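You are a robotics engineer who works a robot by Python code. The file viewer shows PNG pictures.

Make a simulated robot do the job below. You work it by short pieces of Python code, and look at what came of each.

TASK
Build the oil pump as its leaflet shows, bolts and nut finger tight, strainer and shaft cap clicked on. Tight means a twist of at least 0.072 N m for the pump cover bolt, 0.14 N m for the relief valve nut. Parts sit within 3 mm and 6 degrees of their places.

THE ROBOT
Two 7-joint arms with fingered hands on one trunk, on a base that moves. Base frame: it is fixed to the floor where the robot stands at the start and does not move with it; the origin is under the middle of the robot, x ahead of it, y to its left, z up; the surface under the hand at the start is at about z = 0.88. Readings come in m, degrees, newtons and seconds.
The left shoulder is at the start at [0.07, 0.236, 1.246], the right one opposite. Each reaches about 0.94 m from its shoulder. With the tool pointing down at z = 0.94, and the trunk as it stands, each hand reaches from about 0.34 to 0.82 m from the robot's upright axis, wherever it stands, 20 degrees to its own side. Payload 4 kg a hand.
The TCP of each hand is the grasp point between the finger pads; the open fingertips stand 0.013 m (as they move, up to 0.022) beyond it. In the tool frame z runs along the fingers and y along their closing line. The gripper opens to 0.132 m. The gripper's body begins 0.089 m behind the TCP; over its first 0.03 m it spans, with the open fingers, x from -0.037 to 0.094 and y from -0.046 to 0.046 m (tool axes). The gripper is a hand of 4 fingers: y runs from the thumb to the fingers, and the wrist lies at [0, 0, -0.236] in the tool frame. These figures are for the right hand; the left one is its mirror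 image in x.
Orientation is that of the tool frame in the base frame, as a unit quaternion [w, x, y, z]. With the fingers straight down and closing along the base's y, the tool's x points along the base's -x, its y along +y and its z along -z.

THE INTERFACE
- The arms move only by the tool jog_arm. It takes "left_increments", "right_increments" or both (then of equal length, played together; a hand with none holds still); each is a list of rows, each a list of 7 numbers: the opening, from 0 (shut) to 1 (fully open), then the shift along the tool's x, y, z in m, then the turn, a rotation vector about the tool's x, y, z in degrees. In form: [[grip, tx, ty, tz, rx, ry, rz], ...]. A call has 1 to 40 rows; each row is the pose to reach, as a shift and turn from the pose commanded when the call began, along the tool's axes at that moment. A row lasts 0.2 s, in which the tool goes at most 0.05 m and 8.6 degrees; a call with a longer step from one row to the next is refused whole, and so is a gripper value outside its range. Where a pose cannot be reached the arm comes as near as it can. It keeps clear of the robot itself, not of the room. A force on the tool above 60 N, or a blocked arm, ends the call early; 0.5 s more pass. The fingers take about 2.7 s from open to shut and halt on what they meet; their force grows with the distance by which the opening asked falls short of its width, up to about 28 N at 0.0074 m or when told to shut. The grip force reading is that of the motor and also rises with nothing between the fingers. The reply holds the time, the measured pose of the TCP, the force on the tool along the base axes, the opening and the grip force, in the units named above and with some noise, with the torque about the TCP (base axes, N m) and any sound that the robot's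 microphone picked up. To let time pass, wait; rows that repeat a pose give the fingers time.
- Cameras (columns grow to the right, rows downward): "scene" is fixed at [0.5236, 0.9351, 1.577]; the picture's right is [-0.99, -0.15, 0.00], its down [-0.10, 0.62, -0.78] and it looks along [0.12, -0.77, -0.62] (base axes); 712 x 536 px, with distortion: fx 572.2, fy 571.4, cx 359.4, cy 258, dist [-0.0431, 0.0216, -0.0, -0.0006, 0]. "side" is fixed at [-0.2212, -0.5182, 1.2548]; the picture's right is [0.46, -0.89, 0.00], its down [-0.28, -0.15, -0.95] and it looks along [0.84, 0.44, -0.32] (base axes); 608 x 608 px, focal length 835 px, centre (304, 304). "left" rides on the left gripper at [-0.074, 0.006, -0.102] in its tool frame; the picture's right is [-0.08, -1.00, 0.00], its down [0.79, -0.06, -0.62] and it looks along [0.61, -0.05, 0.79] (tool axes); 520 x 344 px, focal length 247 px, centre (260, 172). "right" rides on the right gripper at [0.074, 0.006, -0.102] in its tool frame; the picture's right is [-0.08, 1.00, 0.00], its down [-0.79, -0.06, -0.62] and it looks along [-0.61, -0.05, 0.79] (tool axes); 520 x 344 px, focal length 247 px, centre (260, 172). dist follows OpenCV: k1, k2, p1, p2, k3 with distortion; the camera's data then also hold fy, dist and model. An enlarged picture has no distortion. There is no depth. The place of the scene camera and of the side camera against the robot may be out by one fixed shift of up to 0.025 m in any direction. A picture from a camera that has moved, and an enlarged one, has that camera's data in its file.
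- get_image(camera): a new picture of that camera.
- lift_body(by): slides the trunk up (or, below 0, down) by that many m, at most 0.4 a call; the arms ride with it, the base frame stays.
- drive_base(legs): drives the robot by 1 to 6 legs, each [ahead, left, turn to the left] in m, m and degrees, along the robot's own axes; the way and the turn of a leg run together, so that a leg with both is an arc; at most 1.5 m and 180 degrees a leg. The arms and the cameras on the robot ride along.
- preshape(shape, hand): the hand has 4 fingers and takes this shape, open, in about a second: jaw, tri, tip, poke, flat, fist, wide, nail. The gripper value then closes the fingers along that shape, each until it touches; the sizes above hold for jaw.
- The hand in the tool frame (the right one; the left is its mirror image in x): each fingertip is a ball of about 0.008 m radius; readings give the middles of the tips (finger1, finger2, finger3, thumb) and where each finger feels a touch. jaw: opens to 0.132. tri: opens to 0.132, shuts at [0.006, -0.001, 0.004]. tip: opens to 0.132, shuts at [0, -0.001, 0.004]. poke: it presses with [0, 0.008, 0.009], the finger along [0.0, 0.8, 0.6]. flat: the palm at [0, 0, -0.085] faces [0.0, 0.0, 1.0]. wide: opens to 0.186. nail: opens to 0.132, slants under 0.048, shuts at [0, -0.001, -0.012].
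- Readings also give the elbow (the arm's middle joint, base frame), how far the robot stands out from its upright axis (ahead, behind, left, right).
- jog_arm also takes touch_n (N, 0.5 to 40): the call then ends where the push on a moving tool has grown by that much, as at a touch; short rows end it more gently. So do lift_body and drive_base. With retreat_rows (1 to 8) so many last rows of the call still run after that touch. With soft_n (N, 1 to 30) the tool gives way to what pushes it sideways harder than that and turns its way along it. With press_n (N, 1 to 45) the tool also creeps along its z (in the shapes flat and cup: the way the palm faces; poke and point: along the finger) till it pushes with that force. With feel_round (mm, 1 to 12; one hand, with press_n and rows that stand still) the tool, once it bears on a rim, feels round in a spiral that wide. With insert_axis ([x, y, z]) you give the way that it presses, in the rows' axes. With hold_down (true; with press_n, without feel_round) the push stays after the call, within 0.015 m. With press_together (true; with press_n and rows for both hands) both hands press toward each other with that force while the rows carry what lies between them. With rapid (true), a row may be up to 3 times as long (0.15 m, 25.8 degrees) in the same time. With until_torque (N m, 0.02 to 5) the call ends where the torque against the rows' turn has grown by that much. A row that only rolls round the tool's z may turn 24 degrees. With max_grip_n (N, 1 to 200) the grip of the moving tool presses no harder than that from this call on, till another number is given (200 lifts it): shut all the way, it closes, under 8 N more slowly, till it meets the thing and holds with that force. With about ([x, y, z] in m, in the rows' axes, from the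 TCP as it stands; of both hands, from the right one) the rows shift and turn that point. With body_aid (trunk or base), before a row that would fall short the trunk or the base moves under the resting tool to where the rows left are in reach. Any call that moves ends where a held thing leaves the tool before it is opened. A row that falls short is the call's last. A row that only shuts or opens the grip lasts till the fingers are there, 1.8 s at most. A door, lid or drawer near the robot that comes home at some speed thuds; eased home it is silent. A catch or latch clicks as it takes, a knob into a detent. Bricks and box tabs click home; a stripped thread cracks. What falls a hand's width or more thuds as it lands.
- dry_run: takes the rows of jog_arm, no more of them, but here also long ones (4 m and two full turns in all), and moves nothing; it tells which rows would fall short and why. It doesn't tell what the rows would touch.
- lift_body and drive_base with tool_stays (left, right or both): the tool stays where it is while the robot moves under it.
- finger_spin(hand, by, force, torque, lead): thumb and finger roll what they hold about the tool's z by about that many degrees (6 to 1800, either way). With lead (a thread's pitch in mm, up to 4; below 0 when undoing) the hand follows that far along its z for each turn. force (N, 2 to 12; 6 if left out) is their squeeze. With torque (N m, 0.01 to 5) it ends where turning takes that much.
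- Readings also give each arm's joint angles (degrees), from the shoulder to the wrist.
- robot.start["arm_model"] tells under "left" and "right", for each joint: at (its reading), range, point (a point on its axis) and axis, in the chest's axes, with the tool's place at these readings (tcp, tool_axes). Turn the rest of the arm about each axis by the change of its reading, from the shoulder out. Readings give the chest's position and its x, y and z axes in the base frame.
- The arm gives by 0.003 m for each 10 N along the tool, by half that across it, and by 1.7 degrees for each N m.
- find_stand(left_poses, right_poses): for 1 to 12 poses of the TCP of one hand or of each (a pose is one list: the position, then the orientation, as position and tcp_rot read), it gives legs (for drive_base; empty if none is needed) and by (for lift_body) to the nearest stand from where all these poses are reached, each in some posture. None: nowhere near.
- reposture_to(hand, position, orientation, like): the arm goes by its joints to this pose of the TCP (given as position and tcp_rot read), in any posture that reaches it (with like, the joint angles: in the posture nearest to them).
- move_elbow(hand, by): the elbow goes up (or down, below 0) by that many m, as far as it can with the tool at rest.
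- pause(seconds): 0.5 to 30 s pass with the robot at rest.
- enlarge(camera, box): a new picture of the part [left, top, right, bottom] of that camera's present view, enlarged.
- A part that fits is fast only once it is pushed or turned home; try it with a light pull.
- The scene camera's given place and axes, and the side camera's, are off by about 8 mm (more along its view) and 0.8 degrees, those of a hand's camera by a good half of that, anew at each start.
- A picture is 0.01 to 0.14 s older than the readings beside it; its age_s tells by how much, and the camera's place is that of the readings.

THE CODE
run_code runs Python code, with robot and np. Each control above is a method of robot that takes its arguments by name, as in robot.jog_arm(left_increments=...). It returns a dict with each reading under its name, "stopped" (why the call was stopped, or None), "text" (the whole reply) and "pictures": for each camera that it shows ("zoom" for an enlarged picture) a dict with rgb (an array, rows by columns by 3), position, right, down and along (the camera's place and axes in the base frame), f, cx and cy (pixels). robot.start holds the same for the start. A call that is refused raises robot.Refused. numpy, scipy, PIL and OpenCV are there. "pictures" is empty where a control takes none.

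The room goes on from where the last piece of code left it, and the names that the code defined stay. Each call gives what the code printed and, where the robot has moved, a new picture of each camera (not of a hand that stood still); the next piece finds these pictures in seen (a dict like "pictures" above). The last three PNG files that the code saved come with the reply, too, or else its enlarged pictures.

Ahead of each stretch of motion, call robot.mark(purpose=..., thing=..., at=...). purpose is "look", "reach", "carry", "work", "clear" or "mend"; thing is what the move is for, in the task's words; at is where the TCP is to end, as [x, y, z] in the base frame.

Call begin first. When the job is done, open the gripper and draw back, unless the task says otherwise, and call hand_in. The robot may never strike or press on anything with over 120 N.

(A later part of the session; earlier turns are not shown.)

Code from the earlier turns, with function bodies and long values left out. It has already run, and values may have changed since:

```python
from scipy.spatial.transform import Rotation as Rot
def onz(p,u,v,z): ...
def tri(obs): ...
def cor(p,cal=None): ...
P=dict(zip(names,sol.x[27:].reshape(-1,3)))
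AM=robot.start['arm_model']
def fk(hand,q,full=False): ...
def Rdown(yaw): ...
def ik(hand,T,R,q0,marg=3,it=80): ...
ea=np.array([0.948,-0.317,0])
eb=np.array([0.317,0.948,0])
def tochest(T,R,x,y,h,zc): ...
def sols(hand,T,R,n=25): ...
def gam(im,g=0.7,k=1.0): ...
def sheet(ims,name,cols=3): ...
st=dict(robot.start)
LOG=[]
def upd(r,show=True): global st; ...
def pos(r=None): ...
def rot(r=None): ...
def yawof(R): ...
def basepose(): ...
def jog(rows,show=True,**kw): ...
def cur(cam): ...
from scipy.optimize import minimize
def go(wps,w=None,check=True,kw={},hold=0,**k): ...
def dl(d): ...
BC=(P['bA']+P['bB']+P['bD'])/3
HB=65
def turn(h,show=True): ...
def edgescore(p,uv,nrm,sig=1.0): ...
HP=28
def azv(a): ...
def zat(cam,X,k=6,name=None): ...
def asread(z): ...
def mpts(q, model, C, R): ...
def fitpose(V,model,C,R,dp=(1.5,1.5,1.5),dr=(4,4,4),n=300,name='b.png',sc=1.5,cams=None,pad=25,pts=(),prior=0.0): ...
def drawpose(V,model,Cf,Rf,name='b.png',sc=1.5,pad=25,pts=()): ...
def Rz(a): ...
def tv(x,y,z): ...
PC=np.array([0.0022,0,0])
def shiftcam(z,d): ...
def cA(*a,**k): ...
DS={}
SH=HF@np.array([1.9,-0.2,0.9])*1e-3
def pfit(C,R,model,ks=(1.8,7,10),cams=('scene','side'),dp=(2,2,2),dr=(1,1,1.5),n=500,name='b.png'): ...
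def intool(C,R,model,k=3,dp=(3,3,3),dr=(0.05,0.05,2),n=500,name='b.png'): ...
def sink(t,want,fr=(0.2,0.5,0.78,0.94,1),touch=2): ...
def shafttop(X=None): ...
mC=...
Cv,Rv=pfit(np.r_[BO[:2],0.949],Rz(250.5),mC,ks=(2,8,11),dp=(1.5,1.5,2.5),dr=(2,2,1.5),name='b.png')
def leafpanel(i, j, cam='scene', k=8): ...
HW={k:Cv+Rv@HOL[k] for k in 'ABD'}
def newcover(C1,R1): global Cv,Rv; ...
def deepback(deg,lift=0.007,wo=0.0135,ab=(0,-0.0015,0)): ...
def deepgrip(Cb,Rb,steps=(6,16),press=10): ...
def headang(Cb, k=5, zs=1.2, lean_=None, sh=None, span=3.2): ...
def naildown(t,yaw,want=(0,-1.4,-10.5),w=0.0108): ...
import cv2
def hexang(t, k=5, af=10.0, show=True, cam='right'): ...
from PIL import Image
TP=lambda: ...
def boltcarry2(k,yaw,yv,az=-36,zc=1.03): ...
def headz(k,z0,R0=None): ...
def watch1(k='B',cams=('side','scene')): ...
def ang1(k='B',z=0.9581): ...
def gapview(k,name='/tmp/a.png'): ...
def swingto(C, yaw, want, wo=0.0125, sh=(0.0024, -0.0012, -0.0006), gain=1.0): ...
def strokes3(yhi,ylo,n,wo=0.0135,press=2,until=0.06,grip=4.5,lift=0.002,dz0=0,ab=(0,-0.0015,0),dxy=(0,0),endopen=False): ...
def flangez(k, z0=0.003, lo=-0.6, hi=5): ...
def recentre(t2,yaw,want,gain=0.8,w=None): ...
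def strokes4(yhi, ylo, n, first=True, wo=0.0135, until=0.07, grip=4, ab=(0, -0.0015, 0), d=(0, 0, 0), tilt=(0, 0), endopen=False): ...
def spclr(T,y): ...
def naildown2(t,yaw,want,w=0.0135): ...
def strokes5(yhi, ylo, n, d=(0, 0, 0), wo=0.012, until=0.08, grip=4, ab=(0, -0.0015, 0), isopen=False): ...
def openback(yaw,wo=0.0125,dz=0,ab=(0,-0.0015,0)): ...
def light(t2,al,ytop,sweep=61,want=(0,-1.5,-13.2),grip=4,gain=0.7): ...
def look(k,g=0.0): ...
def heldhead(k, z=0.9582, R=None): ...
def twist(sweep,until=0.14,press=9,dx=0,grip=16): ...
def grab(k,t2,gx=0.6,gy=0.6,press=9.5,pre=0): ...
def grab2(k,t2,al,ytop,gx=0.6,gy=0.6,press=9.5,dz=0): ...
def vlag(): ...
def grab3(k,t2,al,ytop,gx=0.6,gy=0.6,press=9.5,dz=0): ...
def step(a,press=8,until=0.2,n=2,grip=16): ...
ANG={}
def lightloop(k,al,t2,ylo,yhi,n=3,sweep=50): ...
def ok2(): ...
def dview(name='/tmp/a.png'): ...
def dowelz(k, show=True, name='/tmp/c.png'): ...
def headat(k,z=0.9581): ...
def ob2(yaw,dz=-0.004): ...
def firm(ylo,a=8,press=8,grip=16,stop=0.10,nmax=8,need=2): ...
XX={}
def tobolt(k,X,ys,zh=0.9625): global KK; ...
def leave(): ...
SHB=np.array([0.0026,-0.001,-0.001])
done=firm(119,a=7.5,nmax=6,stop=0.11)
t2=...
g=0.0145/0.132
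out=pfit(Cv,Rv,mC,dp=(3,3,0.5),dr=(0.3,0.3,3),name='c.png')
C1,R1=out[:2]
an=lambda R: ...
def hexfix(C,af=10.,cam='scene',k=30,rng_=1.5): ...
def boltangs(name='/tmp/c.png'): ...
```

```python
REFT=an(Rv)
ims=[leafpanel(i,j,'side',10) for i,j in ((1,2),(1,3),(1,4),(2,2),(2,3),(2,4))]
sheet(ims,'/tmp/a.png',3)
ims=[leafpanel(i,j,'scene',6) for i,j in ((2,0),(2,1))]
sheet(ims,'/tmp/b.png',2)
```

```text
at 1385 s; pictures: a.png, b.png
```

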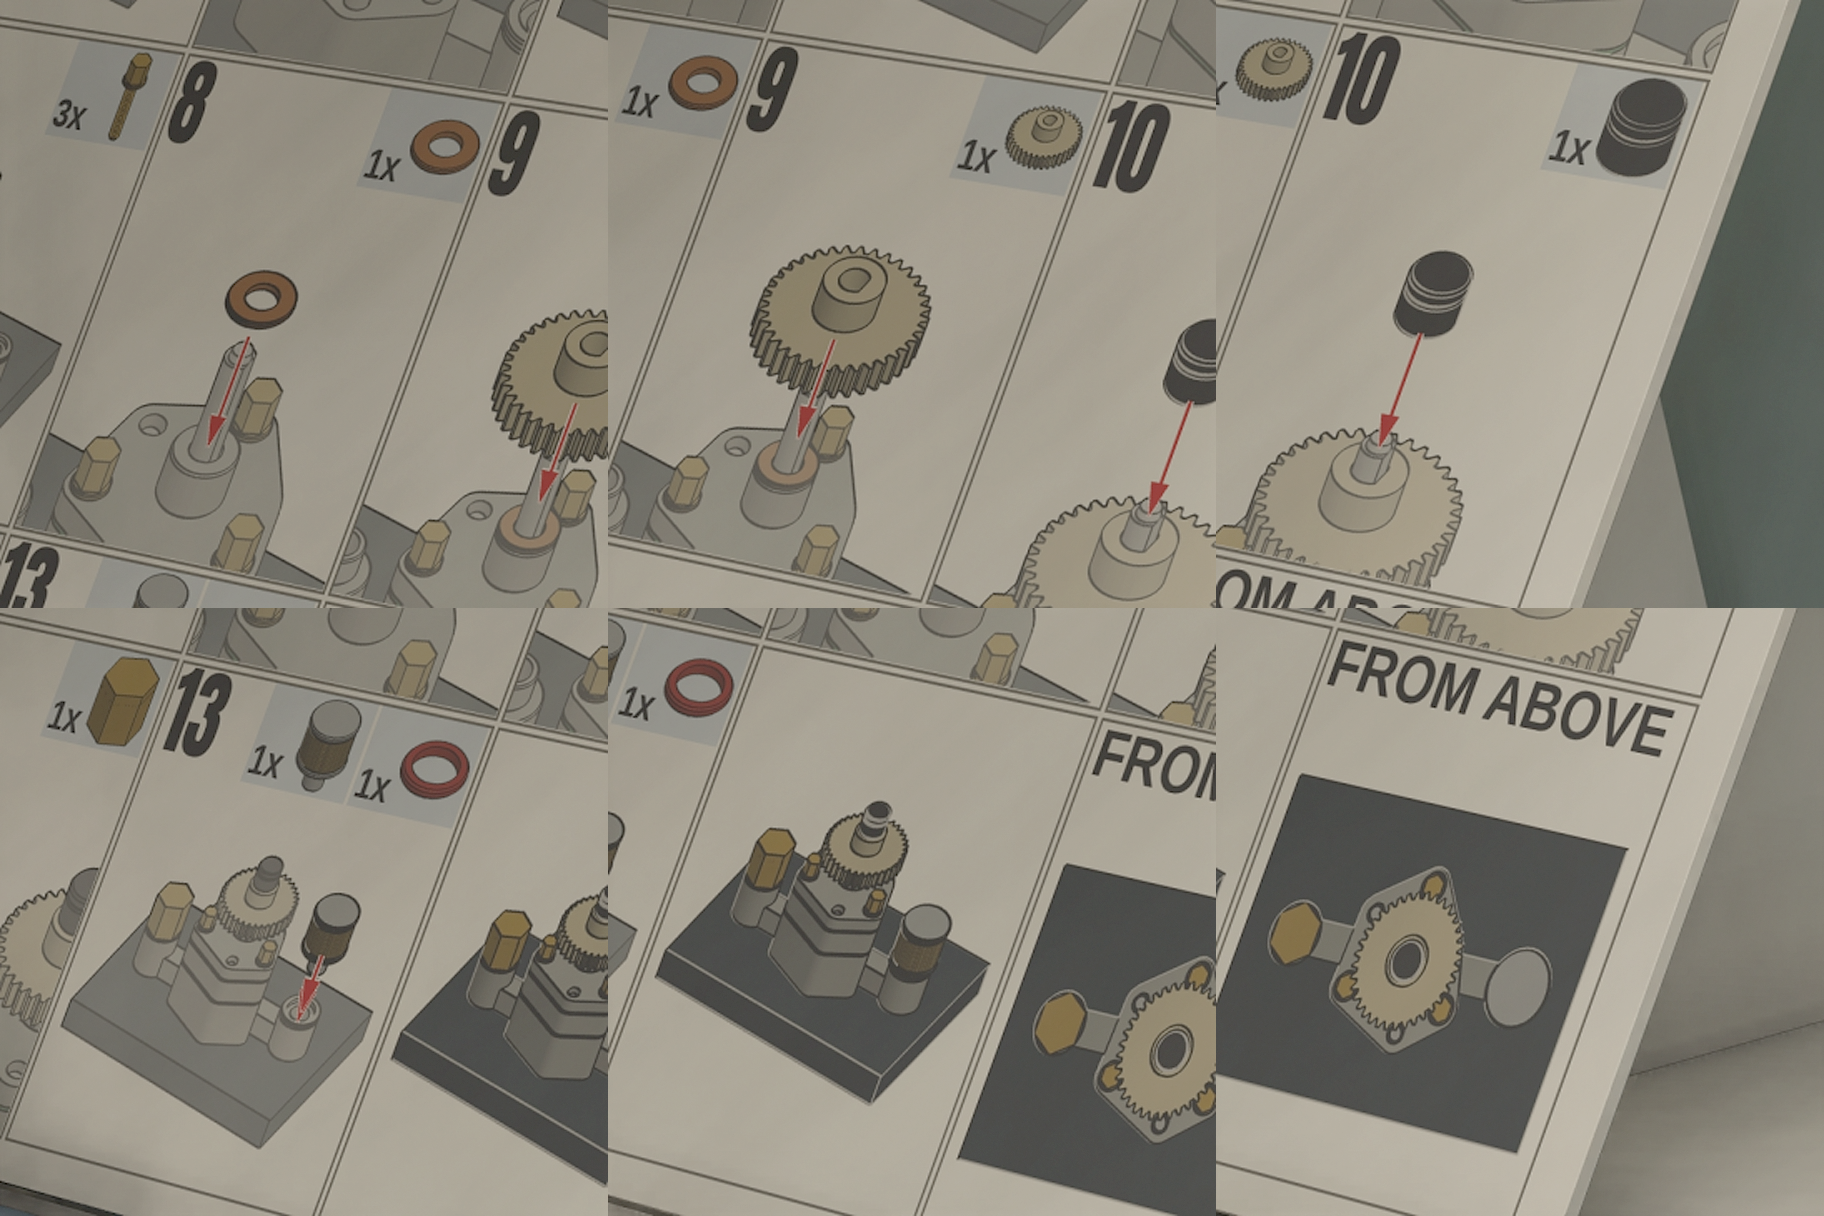

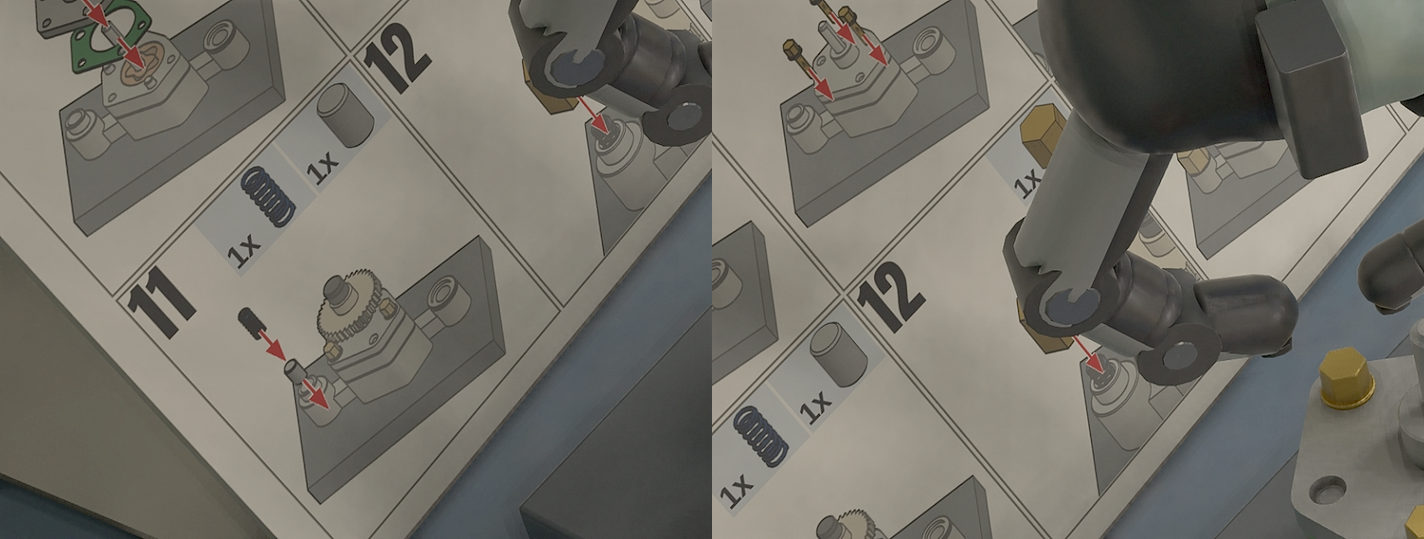

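```python
print(SH,SHB,DS,BC,HP,HB,PC)
Xw=np.array([0.355,-0.39,0.889])
a=zat('side',Xw,10);b=zat('scene',Xw,20)
sheet([gam(a['rgb'],0.8),gam(b['rgb'],0.8)],'/tmp/a.png',2)
```

```text
[ 0.0013 -0.0014 -0.0009] [ 0.0026 -0.001  -0.001 ] {'right': array([ 0.0006, -0.0019, -0.0007]), 'scene': array([ 0.0002, -0.0001,  0.0001]), 'side': array([ 0., -0., -0.])} [0.7864 0.4491 0.9262] 28 65 [0.0022 0.     0.    ]
at 1385 s; pictures: a.png
```

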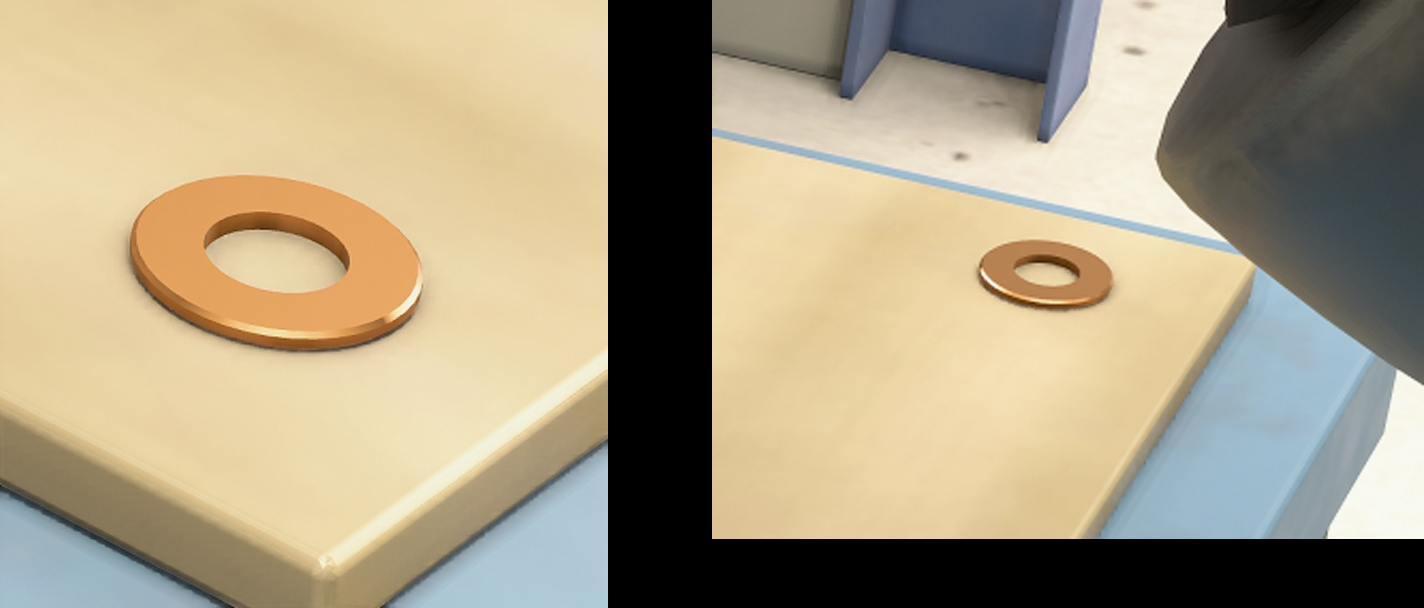

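```python
qa,qb=cor(a),cor(b)
Xw,res=tri([(qa,276.5,252),(qb,1046-712,270)]);print(Xw,res)
d=np.linalg.norm(Xw-qa['position']);print('outer',292*d/qa['f']*1e3,'inner',145*d/qa['f']*1e3,'thick',17*d/qa['f']*1e3/np.cos(np.radians(32)))
corner=onz(qa,323,565,0.888);print(corner,(Xw-corner)@ea,(Xw-corner)@eb)
b0=basepose();v=Xw[:2]-b0[:2];print(np.linalg.norm(v),np.degrees(np.arctan2(v[1],v[0])))
for n in ('gear','cap','nut','oring','str'):
    v=P[n][:2]-b0[:2];print(n,np.linalg.norm(v).round(3),np.degrees(np.arctan2(v[1],v[0])).round(1))
for X in ([0.558,-0.457],[0.45,-0.17]):
    v=np.array(X)-b0[:2];print(X,np.linalg.norm(v).round(3),np.degrees(np.arctan2(v[1],v[0])).round(1))
```

```text
[ 0.3589 -0.3868  0.8904] [np.float64(6.341302658151657e-05), np.float64(6.341302658145107e-05)]
outer 23.863115040351456 inner 11.849834523462194 thick 1.6382218773046924
[ 0.3242 -0.3994  0.888 ] 0.02891239347913547 0.022942634143675773
0.77036375615795 -69.30690859650754
gear 0.726 -44.3
cap 0.806 -33.5
nut 0.563 -49.5
oring 0.595 -46.2
str 0.778 -50.9
[0.558, -0.457] 0.921 -59.2
[0.45, -0.17] 0.621 -54.2
at 1385 s; pictures: none, as the robot has not moved
```

```python
P['washer']=Xw
def toboard(X,yaw,w,thing,zh,az=-13,zv=1.006,h=HP,up=0.035):
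    robot.mark(purpose='reach',thing=thing,at=[float(v) for v in X])
    b=basepose();p=pos();via=np.r_[b[:2]+azv(az)[:2]*0.66,zv];yv=yaw+(HB-h)
    go([np.r_[p[:2],max(p[2]+0.002,zv)]+[-0.004,-0.002,0],via],w=w,yaw=yv,R1=Rdown(yv),rspan=(0.2,1),gspan=(0.2,1),acc=0.012,rnd=0.025)
    turn(h)
    T=np.r_[X[:2],zh]
    return go([T+[0,0,up],T],yaw=yaw,R1=Rdown(yaw),rspan=(0,0.7),acc=0.010,rnd=0.035,hold=1)
b=basepose()
for yw in (40,50,60):
    Tc,Rc=tochest(np.r_[Xw[:2],0.885],Rdown(yw),b[0],b[1],HP,1.246)
    s=sols('right',Tc,Rc,12);print(yw,len(s),np.round(s[:3]).tolist() if s else None)
print(st['right_joint angles'],AM['right']['range'])
```

```text
40 6 [[-56.0, 103.0, -101.0, 73.0, 71.0, 13.0, 15.0], [-27.0, 107.0, -116.0, 77.0, 58.0, 22.0, 7.0], [91.0, 77.0, 99.0, 70.0, 81.0, 4.0, 21.0]]
50 4 [[-62.0, 103.0, -98.0, 72.0, 73.0, 12.0, 6.0], [67.0, 134.0, -110.0, 77.0, -57.0, 23.0, -75.0], [90.0, 77.0, 99.0, 69.0, 81.0, 3.0, 11.0]]
60 5 [[167.0, 70.0, 59.0, 79.0, 48.0, 27.0, -19.0], [-5.0, 112.0, -123.0, 80.0, 42.0, 30.0, -23.0], [76.0, 136.0, -106.0, 74.0, -67.0, 16.0, -92.0]]
[-15.1, 122.5, -16.7, 96.8, -52.2, 27.0, -45.9] [[-66.0, 170.0], [-23.0, 147.0], [-147.0, 147.0], [2.0, 144.0], [-84.0, 84.0], [-115.0, 115.0], [-172.0, 172.0]]
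at 1385 s; pictures: none, as the robot has not moved
```

```python
def follow(X,yaw,h,q0=None,n=12,az0=-78,z0=1.0):
    b=basepose();q=np.array(st['right_joint angles']) if q0 is None else q0
    Tc,Rc=tochest(X,Rdown(yaw),b[0],b[1],h,1.248);t0,R0_=fk('right',q)[:2];rv=Rot.from_matrix(Rc@R0_.T).as_rotvec()
    for f in np.linspace(0,1,n)[1:]: q,e=ik('right',t0+(Tc-t0)*f,Rot.from_rotvec(rv*f).as_matrix()@R0_,q)
    return np.round(q),round(e,4)
for h in (28,15,5,-5):
    print(h,follow(np.r_[Xw[:2],0.885],50,h),follow(np.r_[0.558,-0.457,0.90],50,h))
for r in LOG[::25]: print(r['time_s'],r['robot x, y, heading'][2],np.round(r['right_position'],2),r['right_joint angles'])
```

```text
28 (array([  40.,  128., -119.,   83.,  -20.,   35.,  -52.]), np.float64(0.0)) (array([ 17.,  94., -96.,  24., -31.,  66., -51.]), np.float64(0.0001))
15 (array([ 23., 121., -91.,  88., -26.,  30., -50.]), np.float64(0.0)) (array([-62., 107., -14.,  34., -29.,  61., -44.]), np.float64(0.0))
5 (array([  9., 116., -64.,  88., -36.,  27., -50.]), np.float64(0.0)) (array([-63., 122., -24.,  46.,   3.,  58., -14.]), np.float64(0.0156))
-5 (array([-16., 113., -28.,  86., -46.,  25., -52.]), np.float64(0.0)) (array([-63., 132., -10.,  52., -15.,  56., -25.]), np.float64(0.0471))
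2.9 27.4 [0.64 0.3  1.16] [-20.3, 146.5, 30.4, 110.6, -63.5, 45.9, 58.1]
42.0 66.4 [0.78 0.45 0.98] [5.9, 113.5, -23.1, 103.7, -63.7, 18.0, 97.8]
102.3 27.2 [ 0.74 -0.18  0.94] [-20.5, 115.0, -23.1, 71.2, -52.1, 35.9, 21.7]
158.2 27.0 [ 0.62 -0.03  1.04] [13.9, 133.7, -35.6, 119.0, -54.1, 28.6, -14.8]
212.3 27.0 [ 0.66 -0.34  0.9 ] [-24.1, 113.6, -46.1, 64.5, -34.0, 36.7, -69.1]
270.9 27.0 [ 0.62 -0.42  0.92] [-31.4, 101.8, -71.7, 34.7, 29.0, 62.1, -109.4]
324.0 65.1 [0.79 0.48 0.94] [-30.7, 127.2, -8.3, 92.6, -47.4, 33.4, -41.6]
386.3 65.7 [0.78 0.45 1.  ] [-9.0, 123.8, -15.9, 101.5, -57.8, 28.6, -21.0]
443.8 65.1 [0.78 0.45 0.99] [-11.6, 126.5, -18.7, 102.8, -50.1, 28.2, -122.7]
505.3 65.5 [0.8  0.42 0.95] [-10.3, 124.4, -27.4, 102.0, -44.5, 25.5, -47.0]
562.6 27.1 [ 0.53 -0.17  0.94] [30.2, 130.9, -75.1, 114.2, -43.4, 18.2, -19.7]
624.1 65.4 [0.76 0.43 0.96] [-8.5, 126.3, -25.9, 109.7, -44.9, 22.7, 3.6]
711.9 65.4 [0.76 0.43 0.95] [-3.8, 118.1, -21.9, 107.9, -56.8, 19.0, -1.6]
741.9 65.4 [0.76 0.43 0.94] [-3.3, 115.3, -21.5, 107.6, -58.5, 16.8, 6.5]
788.6 65.4 [0.76 0.43 0.97] [5.2, 112.9, -21.3, 108.0, -67.8, 16.8, 37.4]
828.3 65.7 [0.77 0.48 0.96] [-20.5, 128.8, -16.0, 102.8, -42.7, 26.9, -54.5]
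949.5 65.6 [0.78 0.48 0.94] [-20.7, 109.1, 3.5, 98.6, -69.2, 14.7, 29.2]
1004.3 64.4 [0.81 0.44 0.95] [-17.7, 115.6, -9.3, 94.4, -59.6, 22.3, -28.2]
1105.4 64.4 [0.81 0.44 0.94] [-21.3, 122.8, -15.4, 96.0, -47.8, 26.2, -88.3]
1152.9 64.4 [0.81 0.44 0.94] [-21.5, 118.5, -9.8, 93.6, -56.2, 25.1, -58.9]
1193.8 64.5 [0.78 0.48 0.95] [-23.5, 119.3, -3.1, 99.8, -56.7, 21.8, -38.4]
1250.5 64.4 [0.78 0.48 0.94] [-26.2, 112.5, 6.2, 97.9, -65.9, 17.2, 24.8]
1289.5 64.5 [0.71 0.49 0.98] [-13.9, 113.2, 2.5, 111.8, -70.1, 16.5, 42.5]
1331.2 64.4 [0.76 0.43 0.94] [-2.5, 111.8, -18.4, 107.4, -63.2, 14.5, 14.1]
1355.7 64.4 [0.78 0.48 0.94] [-24.2, 120.3, -4.6, 100.1, -53.7, 21.7, -4.9]
1383.1 64.5 [0.81 0.44 0.94] [-19.4, 120.7, -14.6, 96.8, -50.4, 24.5, -44.8]
at 1385 s; pictures: none, as the robot has not moved
```

```python
r=toboard(Xw-SH,50,0.027,'washer',0.903,az=-6,h=0)
upd(robot.pause(seconds=0.5),False)
mW=[cA(0.0116,0,(0,0),36),cA(0.0059,0,(0,0),24)]
t,C1,R1=intool(Xw-SH,np.eye(3),mW,k=3,dp=(5,5,0.6),dr=(0.05,0.05,0.05))
print(TP())
```

```text
t 1387.3 p [0.7438 0.2669 1.0062] yaw 115.0 tilt [-0.01  0.41] F [1.0, -0.8, 0.5] w 0.0256 gf 0.1 | stop: None
    ["right joints allow a turn about the tool's z of: [220.0, -130.0]"]
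t 1390.6 p [ 0.2979 -0.2884  1.0059] yaw 49.5 tilt [0.26 0.25] F [0.4, -0.1, 0.0] w 0.0256 gf 0.1 | stop: None
t 1392.7 p [ 0.3583 -0.3873  0.9042] yaw 50.2 tilt [ 0.26 -0.01] F [0.9, 1.0, -0.8] w 0.0256 gf 0.1 | stop: None
    ["right joints allow a turn about the tool's z of: [240.0, -170.0]"]
in tool [-4.1  -0.92 19.56] vs given [ 3.75  2.16 -6.16] at [0. 0. 0.] lean 1.4 toward -137 turn 359.1
[[0.2, 21.4, -10.6], [-0.3, -23.3, -13.1]]
at 1393 s; pictures: scene, right, left, side, b.png
```

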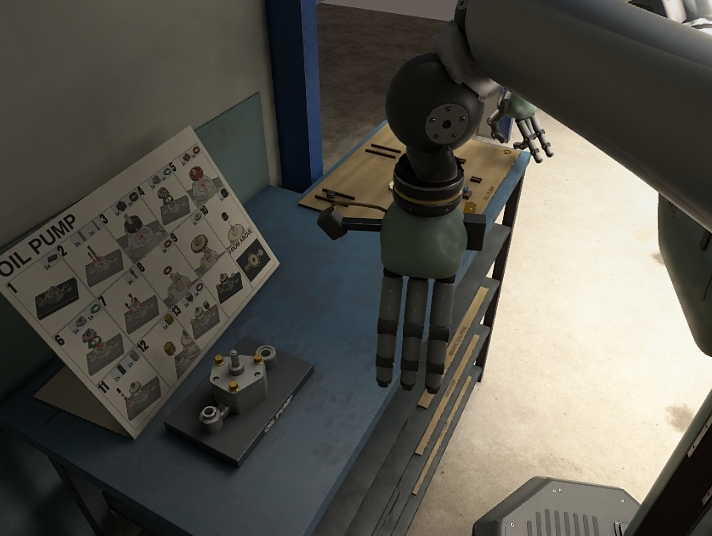

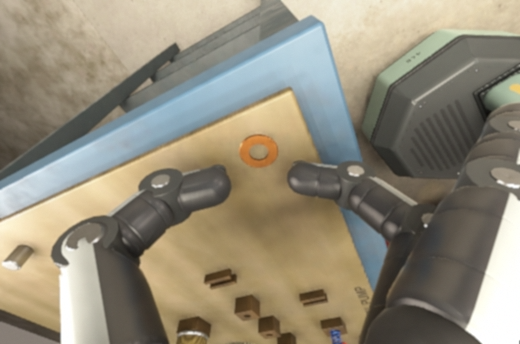

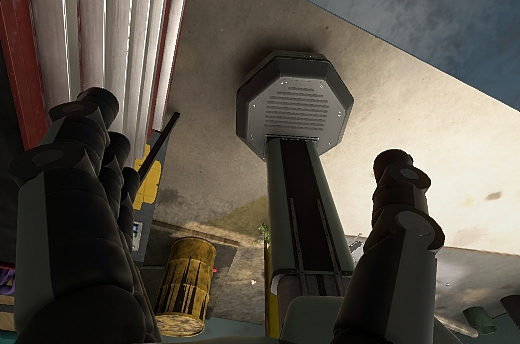

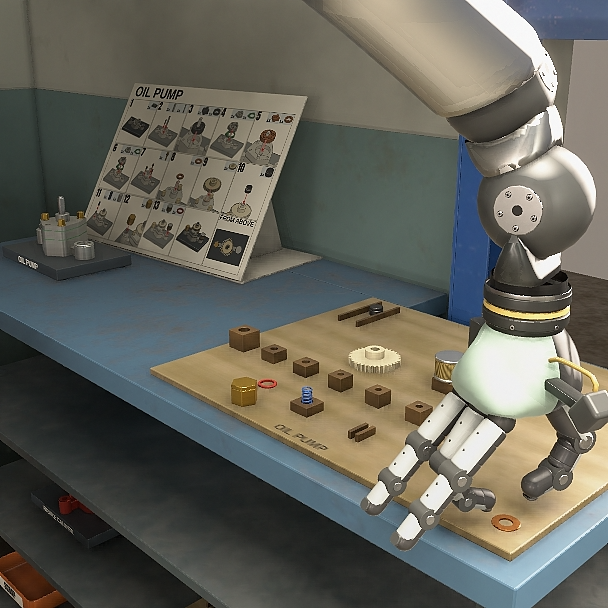

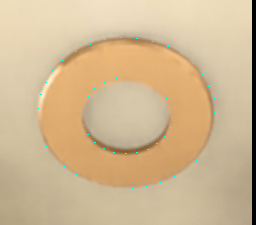

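```python
def tool_at(C1,z,cam=None):
    q=cor(asread(cur('right')));o=np.array(q['position']);X=o+(C1-o)*(z-o[2])/(C1[2]-o[2]);return rot().T@(X-pos()),X
t,X=tool_at(C1,Xw[2]-SH[2]);print(t*1e3)
mW=[cA(0.0110,0,(0,0),36),cA(0.0056,0,(0,0),24)]
r=sink(t,(0,-1.2,-7.5),fr=(0.2,0.45,0.65,0.78,0.88,0.95,1),touch=2.5)
def views2(X,ks=(8,3),name='/tmp/a.png',cams=('side','right'),sh=None,g=0.7):
    ims=[]
    for c,k in zip(cams,ks):
        z=zat(c,X-(0 if c!='right' else (SH if sh is None else sh)),k);im=gam(z['rgb'],g);ims.append(cv2.resize(im,None,fx=560/im.shape[0],fy=560/im.shape[0]))
    Image.fromarray(np.hstack(ims)).save(name)
t,C1,R1=intool(Xw-SH,np.eye(3),mW,k=3,dp=(3,3,0.6),dr=(0.05,0.05,0.05));print(tool_at(C1,Xw[2]-SH[2])[0]*1e3)
views2(Xw,(6,3))
```

```text
[-0.0583 -0.5529 13.3862]
t 1395.3 p [ 0.3584 -0.3856  0.8843] yaw 50.2 tilt [ 0.26 -0.01] F [0.1, 1.4, 3.2] w 0.0262 gf 0.2 | stop: stopped in row 7 (right hand): the force on the tool changed by as much as was asked; the commanded pose now lies on the row's line, as far along as the tool got
    ['right_touch: [-, [0.0017, 0.0179, -0.0028], -, [0.0, -0.0222, -0.0028]]', "right joints allow a turn about the tool's z of: [240.0, -170.0]", "stopped in row 7 (right hand): the force on the tool changed by as much as was asked; the commanded pose now lies on the row's line, as far along as the tool got"]
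in tool [ 0.13 -2.18 -6.13] vs given [ 2.79 -0.85 -0.88] at [0. 0. 0.] lean 0.6 toward 41 turn 360.0
[ 0.8168 -2.1027 -7.011 ]
at 1395 s; pictures: scene, right, side, b.png, a.png
```

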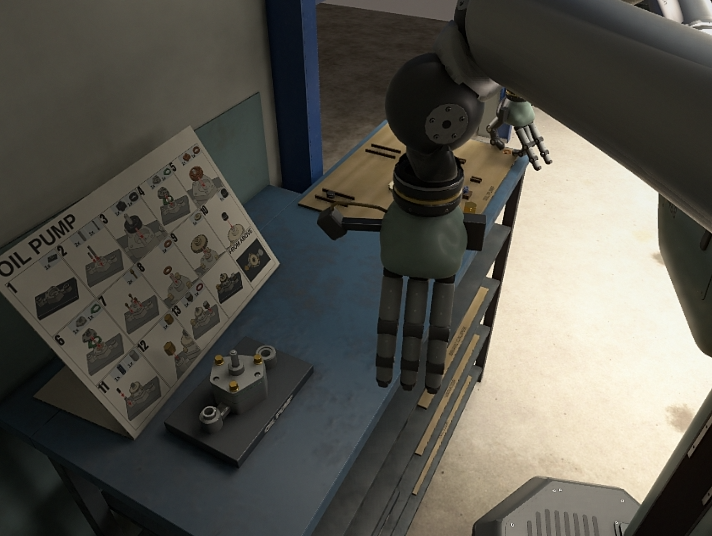

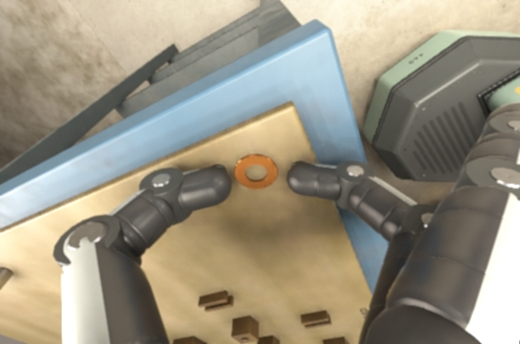

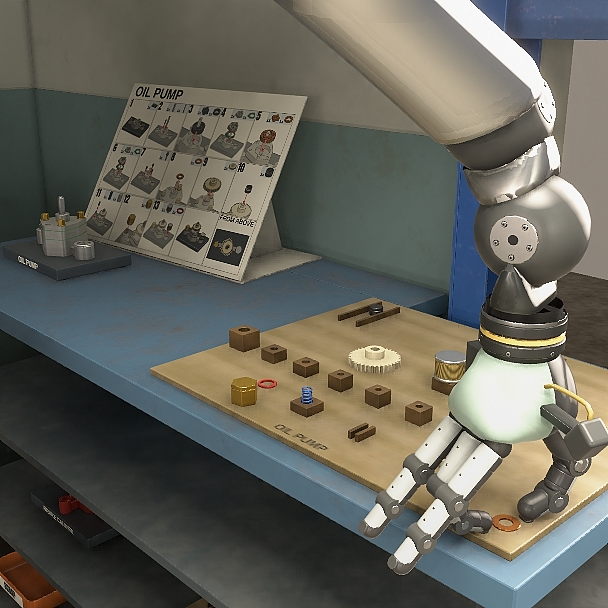

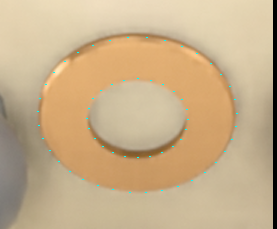

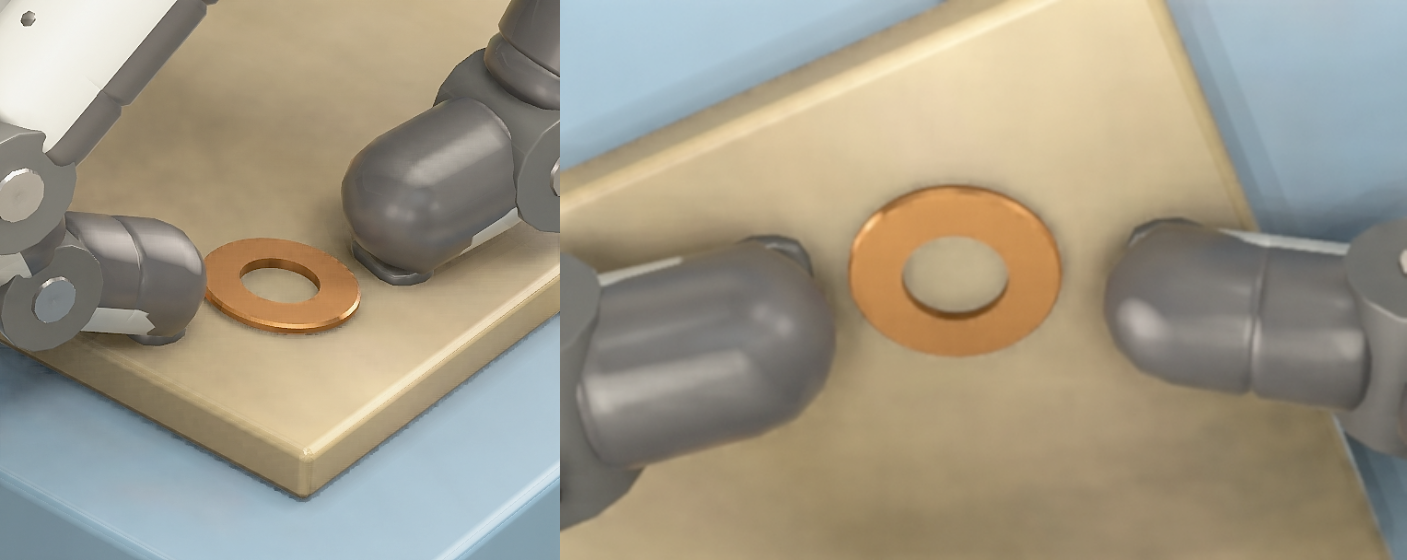

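```python
r=jog([[0,0,0,0,0,0,0]]*2,press_n=3,max_grip_n=4);print(TP())
robot.mark(purpose='carry',thing='washer',at=[0.784,0.4475,0.957])
r=jog([[0,0,0,-z,0,0,0] for z in (0.003,0.009,0.017,0.025)]);print(TP())
Xh=pos()+tv(0,-1.5,-5.5)
t,C1,R1=intool(Xh,np.eye(3),mW,k=3,dp=(3,3,1),dr=(6,6,0.05))
views2(Xh+SH,(7,3))
```

```text
t 1396.2 p [ 0.3584 -0.3857  0.8848] yaw 50.2 tilt [ 0.2  -0.16] F [-0.3, 0.1, 1.3] w 0.0151 gf 3.9 | stop: None
    ['left_mean force: [-0.03, -0.35, 0.13]', 'right_mean force: [0.1, -0.43, 2.63]', 'right_touch: [-, [0.0005, 0.0121, -0.0029], -, [-0.0007, -0.0152, -0.0036]]', "right joints allow a turn about the tool's z of: [240.0, -170.0]"]
[[0.3, 15.3, -9.6], [0.2, -17.6, -11.4]]
t 1397.4 p [ 0.3571 -0.3852  0.909 ] yaw 50.2 tilt [ 0.26 -0.01] F [-1.0, 0.3, -0.1] w 0.0141 gf 4.1 | stop: None
    ['right_touch: [-, [0.0025, 0.0094, -0.004], -, [-0.0027, -0.0127, -0.0029]]', "right joints allow a turn about the tool's z of: [240.0, -170.0]"]
[[0.8, 13.8, -12.1], [0.8, -18.5, -12.2]]
in tool [-0.94 -2.3  -4.97] vs given [ 1.09  0.58 -0.52] at [0. 0. 0.] lean 2.6 toward 84 turn 0.3
at 1397 s; pictures: scene, right, side, b.png, a.png
```

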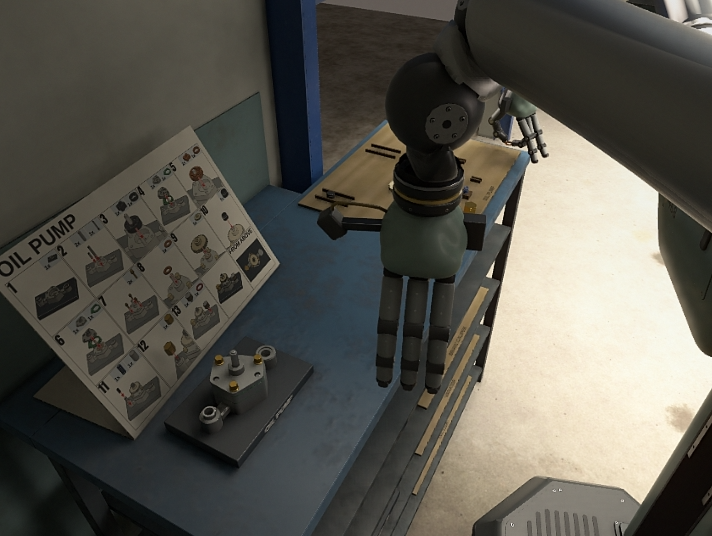

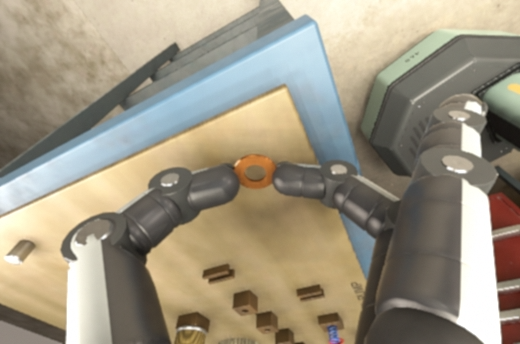

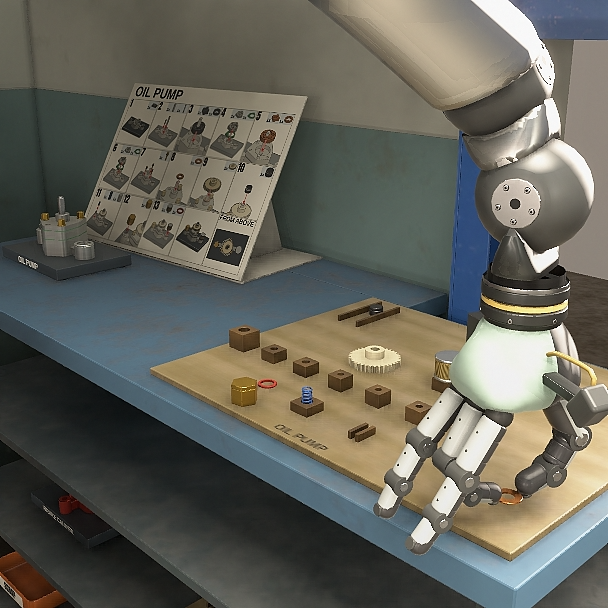

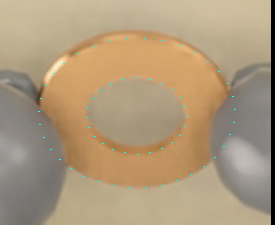

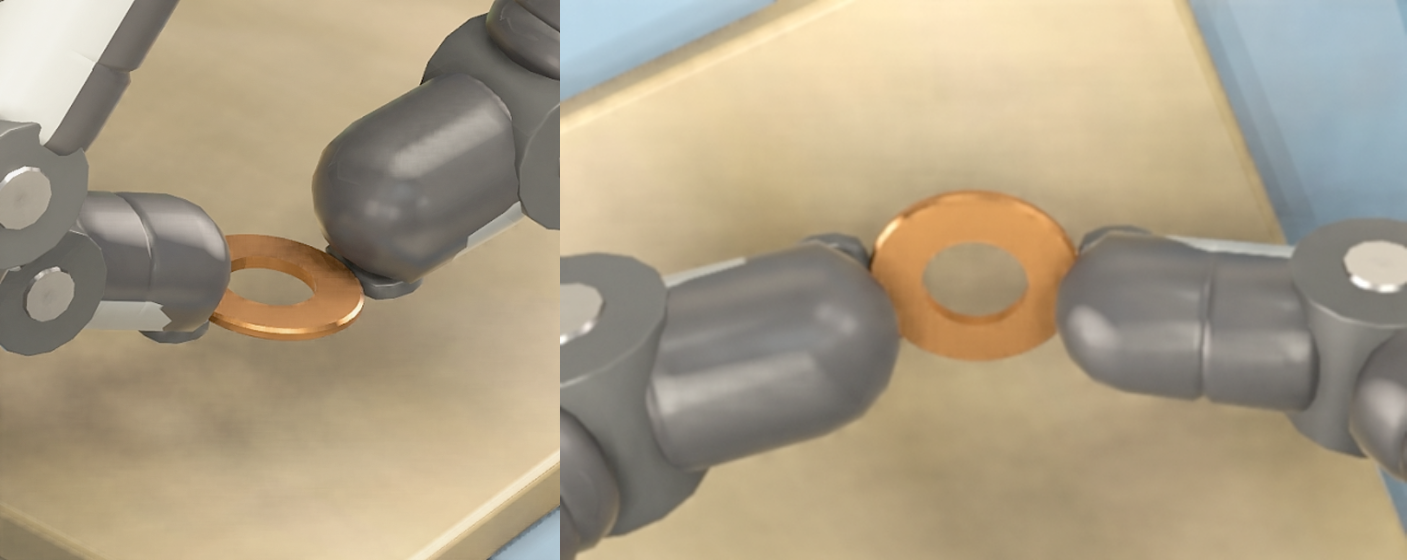

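```python
tW=t.copy()
def topump(T,yaw,az,rad=0.68,zv=1.006,up=0.03,R1=None,yv=None):
    b=basepose();via=np.r_[b[:2]+azv(az)[:2]*rad,zv];p0=pos();yv=yaw-(HB-b[2]) if yv is None else yv
    go([p0+[0,0,up],via],yaw=yv,rspan=(0.2,1),acc=0.009,rnd=0.025)
    turn(HB)
    return go([np.r_[T[:2],max(zv,T[2]+0.004)],T],yaw=yaw,R1=Rdown(yaw) if R1 is None else R1,rspan=(0,0.7),acc=0.007,vmax=0.025,rnd=0.012,hold=1)
P['topS']=np.r_[Cv[:2],0.9886]
Cs,Rs=shafttop(P['topS']);P['topS']=Cs;print(Cs,an(Rs))
T=Cs-SHB-Rdown(115)@tW*[1,1,0];T[2]=0.993
r=topump(T,115,-62)
upd(robot.pause(seconds=0.5),False)
Xh=pos()+rot()@tW
t,C1,R1=intool(Xh,np.eye(3),mW,k=4,dp=(2,2,1),dr=(6,6,0.05))
views2(Cs+[0,0,0.003],(14,12,4),cams=('side','scene','right'),sh=SHB)
```

```text
at [-1.95 -2.74  0.23] lean 2.8 toward 168 turn 249.4
[0.7837 0.4472 0.9885] -110.60696707188622
t 1399.6 p [ 0.4058 -0.2638  1.0042] yaw 48.9 tilt [-0.21 -0.09] F [-0.4, -0.7, -0.4] w 0.0141 gf 3.9 | stop: None
    ['right_touch: [-, [0.0017, 0.0091, -0.0038], -, [-0.0034, -0.0124, -0.0028]]', "right joints allow a turn about the tool's z of: [210.0, -150.0]"]
t 1402.9 p [0.7667 0.3583 1.0037] yaw 113.0 tilt [-0.19 -0.29] F [0.0, -0.3, -0.5] w 0.0136 gf 4.3 | stop: None
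    ['right_touch: [-, [-0.0003, 0.0082, -0.0035], -, [-0.0001, -0.0123, -0.0054]]']
t 1405.0 p [0.7804 0.4462 0.9934] yaw 114.9 tilt [0.22 0.13] F [-0.4, -0.6, 0.0] w 0.0136 gf 4.2 | stop: None
    ['right_touch: [-, [-0.0005, 0.0077, -0.0049], -, [0.0004, -0.0126, -0.0051]]', "right joints allow a turn about the tool's z of: [210.0, -150.0]"]
in tool [-0.3  -2.88 -6.54] vs given [ 0.86 -0.07  1.56] at [0. 0. 0.] lean 2.3 toward -157 turn 0.1
at 1406 s; pictures: scene, right, left, side, a.png, b.png
```

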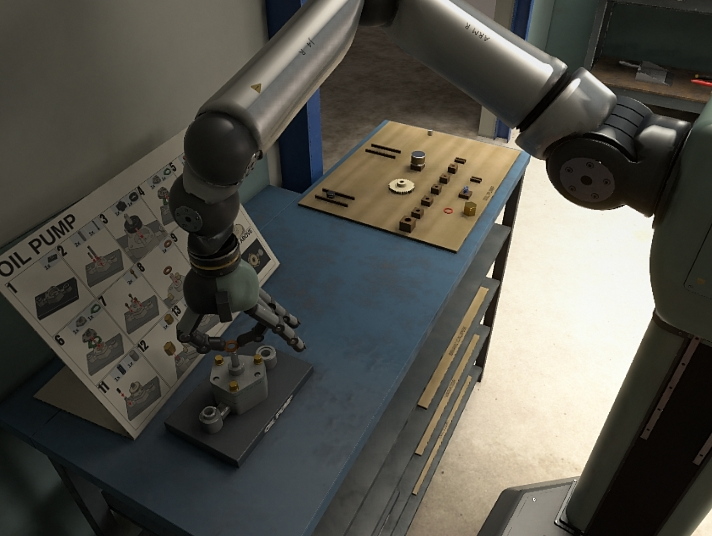

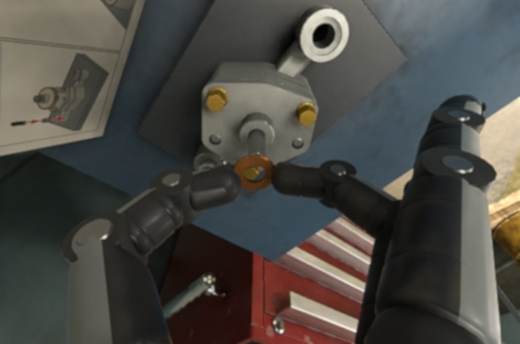

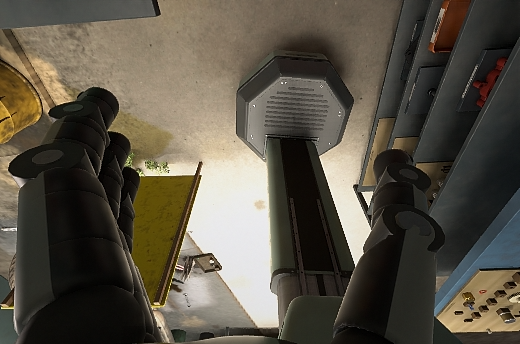

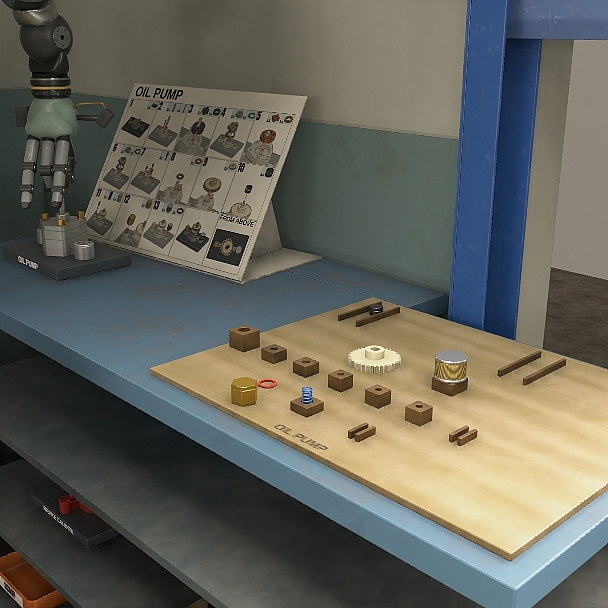

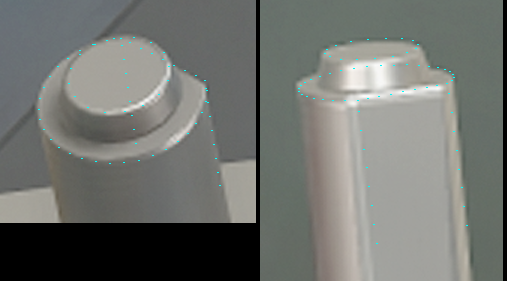

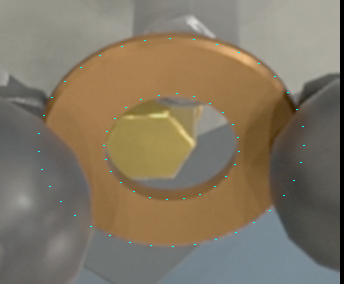

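```python
def regpump(k=2.2,name='/tmp/c.png'):
    # world minus reading, from the cover as the hand camera sees it
    z=zat('right',Cv-SHB,k);q=cor(z);M=list(mC)
    f=lambda x,sig:-edgescore(z,*mpts(q,M,Cv-SHB-x*1e-3,Rv),sig).mean()*(1-0.02*(x[2]/0.8)**2)
    g=np.arange(-4,4.1,0.5);c=min(([i,j,0] for i in g for j in g),key=lambda x:f(np.array(x),2.0))
    o=minimize(f,np.array(c,float),args=(1.0,),method='Nelder-Mead',options=dict(initial_simplex=np.array(c)+np.vstack([np.zeros(3),0.3*np.eye(3)]),xatol=0.01))
    sh=SHB+o.x*1e-3;drawpose({'right':z},M,Cv-sh,Rv,name,1.6);print('shift',(sh*1e3).round(2),round(-o.fun,3));return sh
sh=regpump()
Vv={'right':shiftcam(zat('right',C1,4),sh),'scene':shiftcam(zat('scene',C1+sh,25),DS['scene'])}
C2,R2=fitpose(Vv,mW,C1+sh,np.eye(3),dp=(1.5,1.5,1.5),dr=(5,5,0.05),n=500,name='/tmp/b.png',sc=1.6)
print('washer-shaft',((C2-Cs)*1e3).round(2),np.degrees(R2[:2,2]),(rot().T@(C2-sh-pos())*1e3).round(2))
```

```text
shift [ 1.96 -0.3  -0.87] 0.362
washer-shaft [ 1.28 -0.12 10.66] [-1.6171 -0.6847] [-0.08 -2.99 -6.74]
at 1406 s; pictures: c.png, b.png
```

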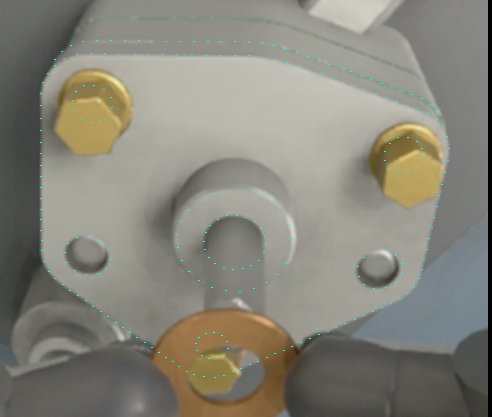

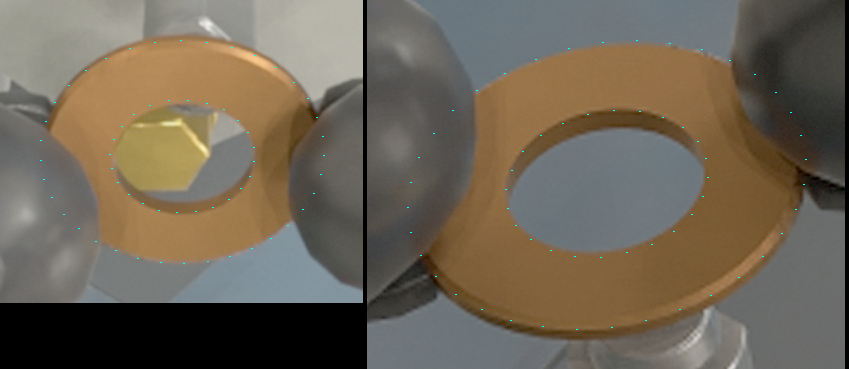

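```python
d=Cs+[0,0,0.0008]-C2;d[:2]*=0.85
r=jog([[0]+dl(np.r_[d[:2]*min(1,f*2),d[2]*f])+[0,0,0] for f in (0.25,0.6,0.9,1,1)],touch_n=2)
def fit2(model,C0,k=(4,25),dp=(1.5,1.5,1.5),dr=(4,4,0.05),R=np.eye(3),cams=('right','scene'),name='/tmp/b.png',reg=True):
    global sh
    if reg: sh=regpump()
    Vv={c:(shiftcam(zat('right',C0-sh,k[0]),sh) if c=='right' else shiftcam(zat(c,C0,k[1]),DS[c])) for c in cams}
    C2,R2=fitpose(Vv,model,C0,R,dp=dp,dr=dr,n=500,name=name,sc=1.5);print('in tool',(rot().T@(C2-sh-pos())*1e3).round(2),'lean',np.degrees(R2[:2,2]).round(1),'turn',round(an(R2),1));return C2,R2
C2,R2=fit2(mW,C2+d);print('washer-shaft',((C2-Cs)*1e3).round(2))
```

```text
t 1406.8 p [0.7769 0.4464 0.9827] yaw 114.9 tilt [0.12 0.19] F [-0.4, 0.1, 0.5] w 0.0135 gf 4.2 | stop: None
    ['right_touch: [-, [0.0004, 0.0082, -0.0037], -, [0.0, -0.0117, -0.0055]]', "right joints allow a turn about the tool's z of: [210.0, -160.0]"]
shift [ 2.24 -0.36 -0.97] 0.346
in tool [-0.12 -3.48 -7.25] lean [-3.6  1.7] turn 0.1
washer-shaft [-1.51  0.36  0.46]
at 1407 s; pictures: scene, right, side, c.png, b.png
```

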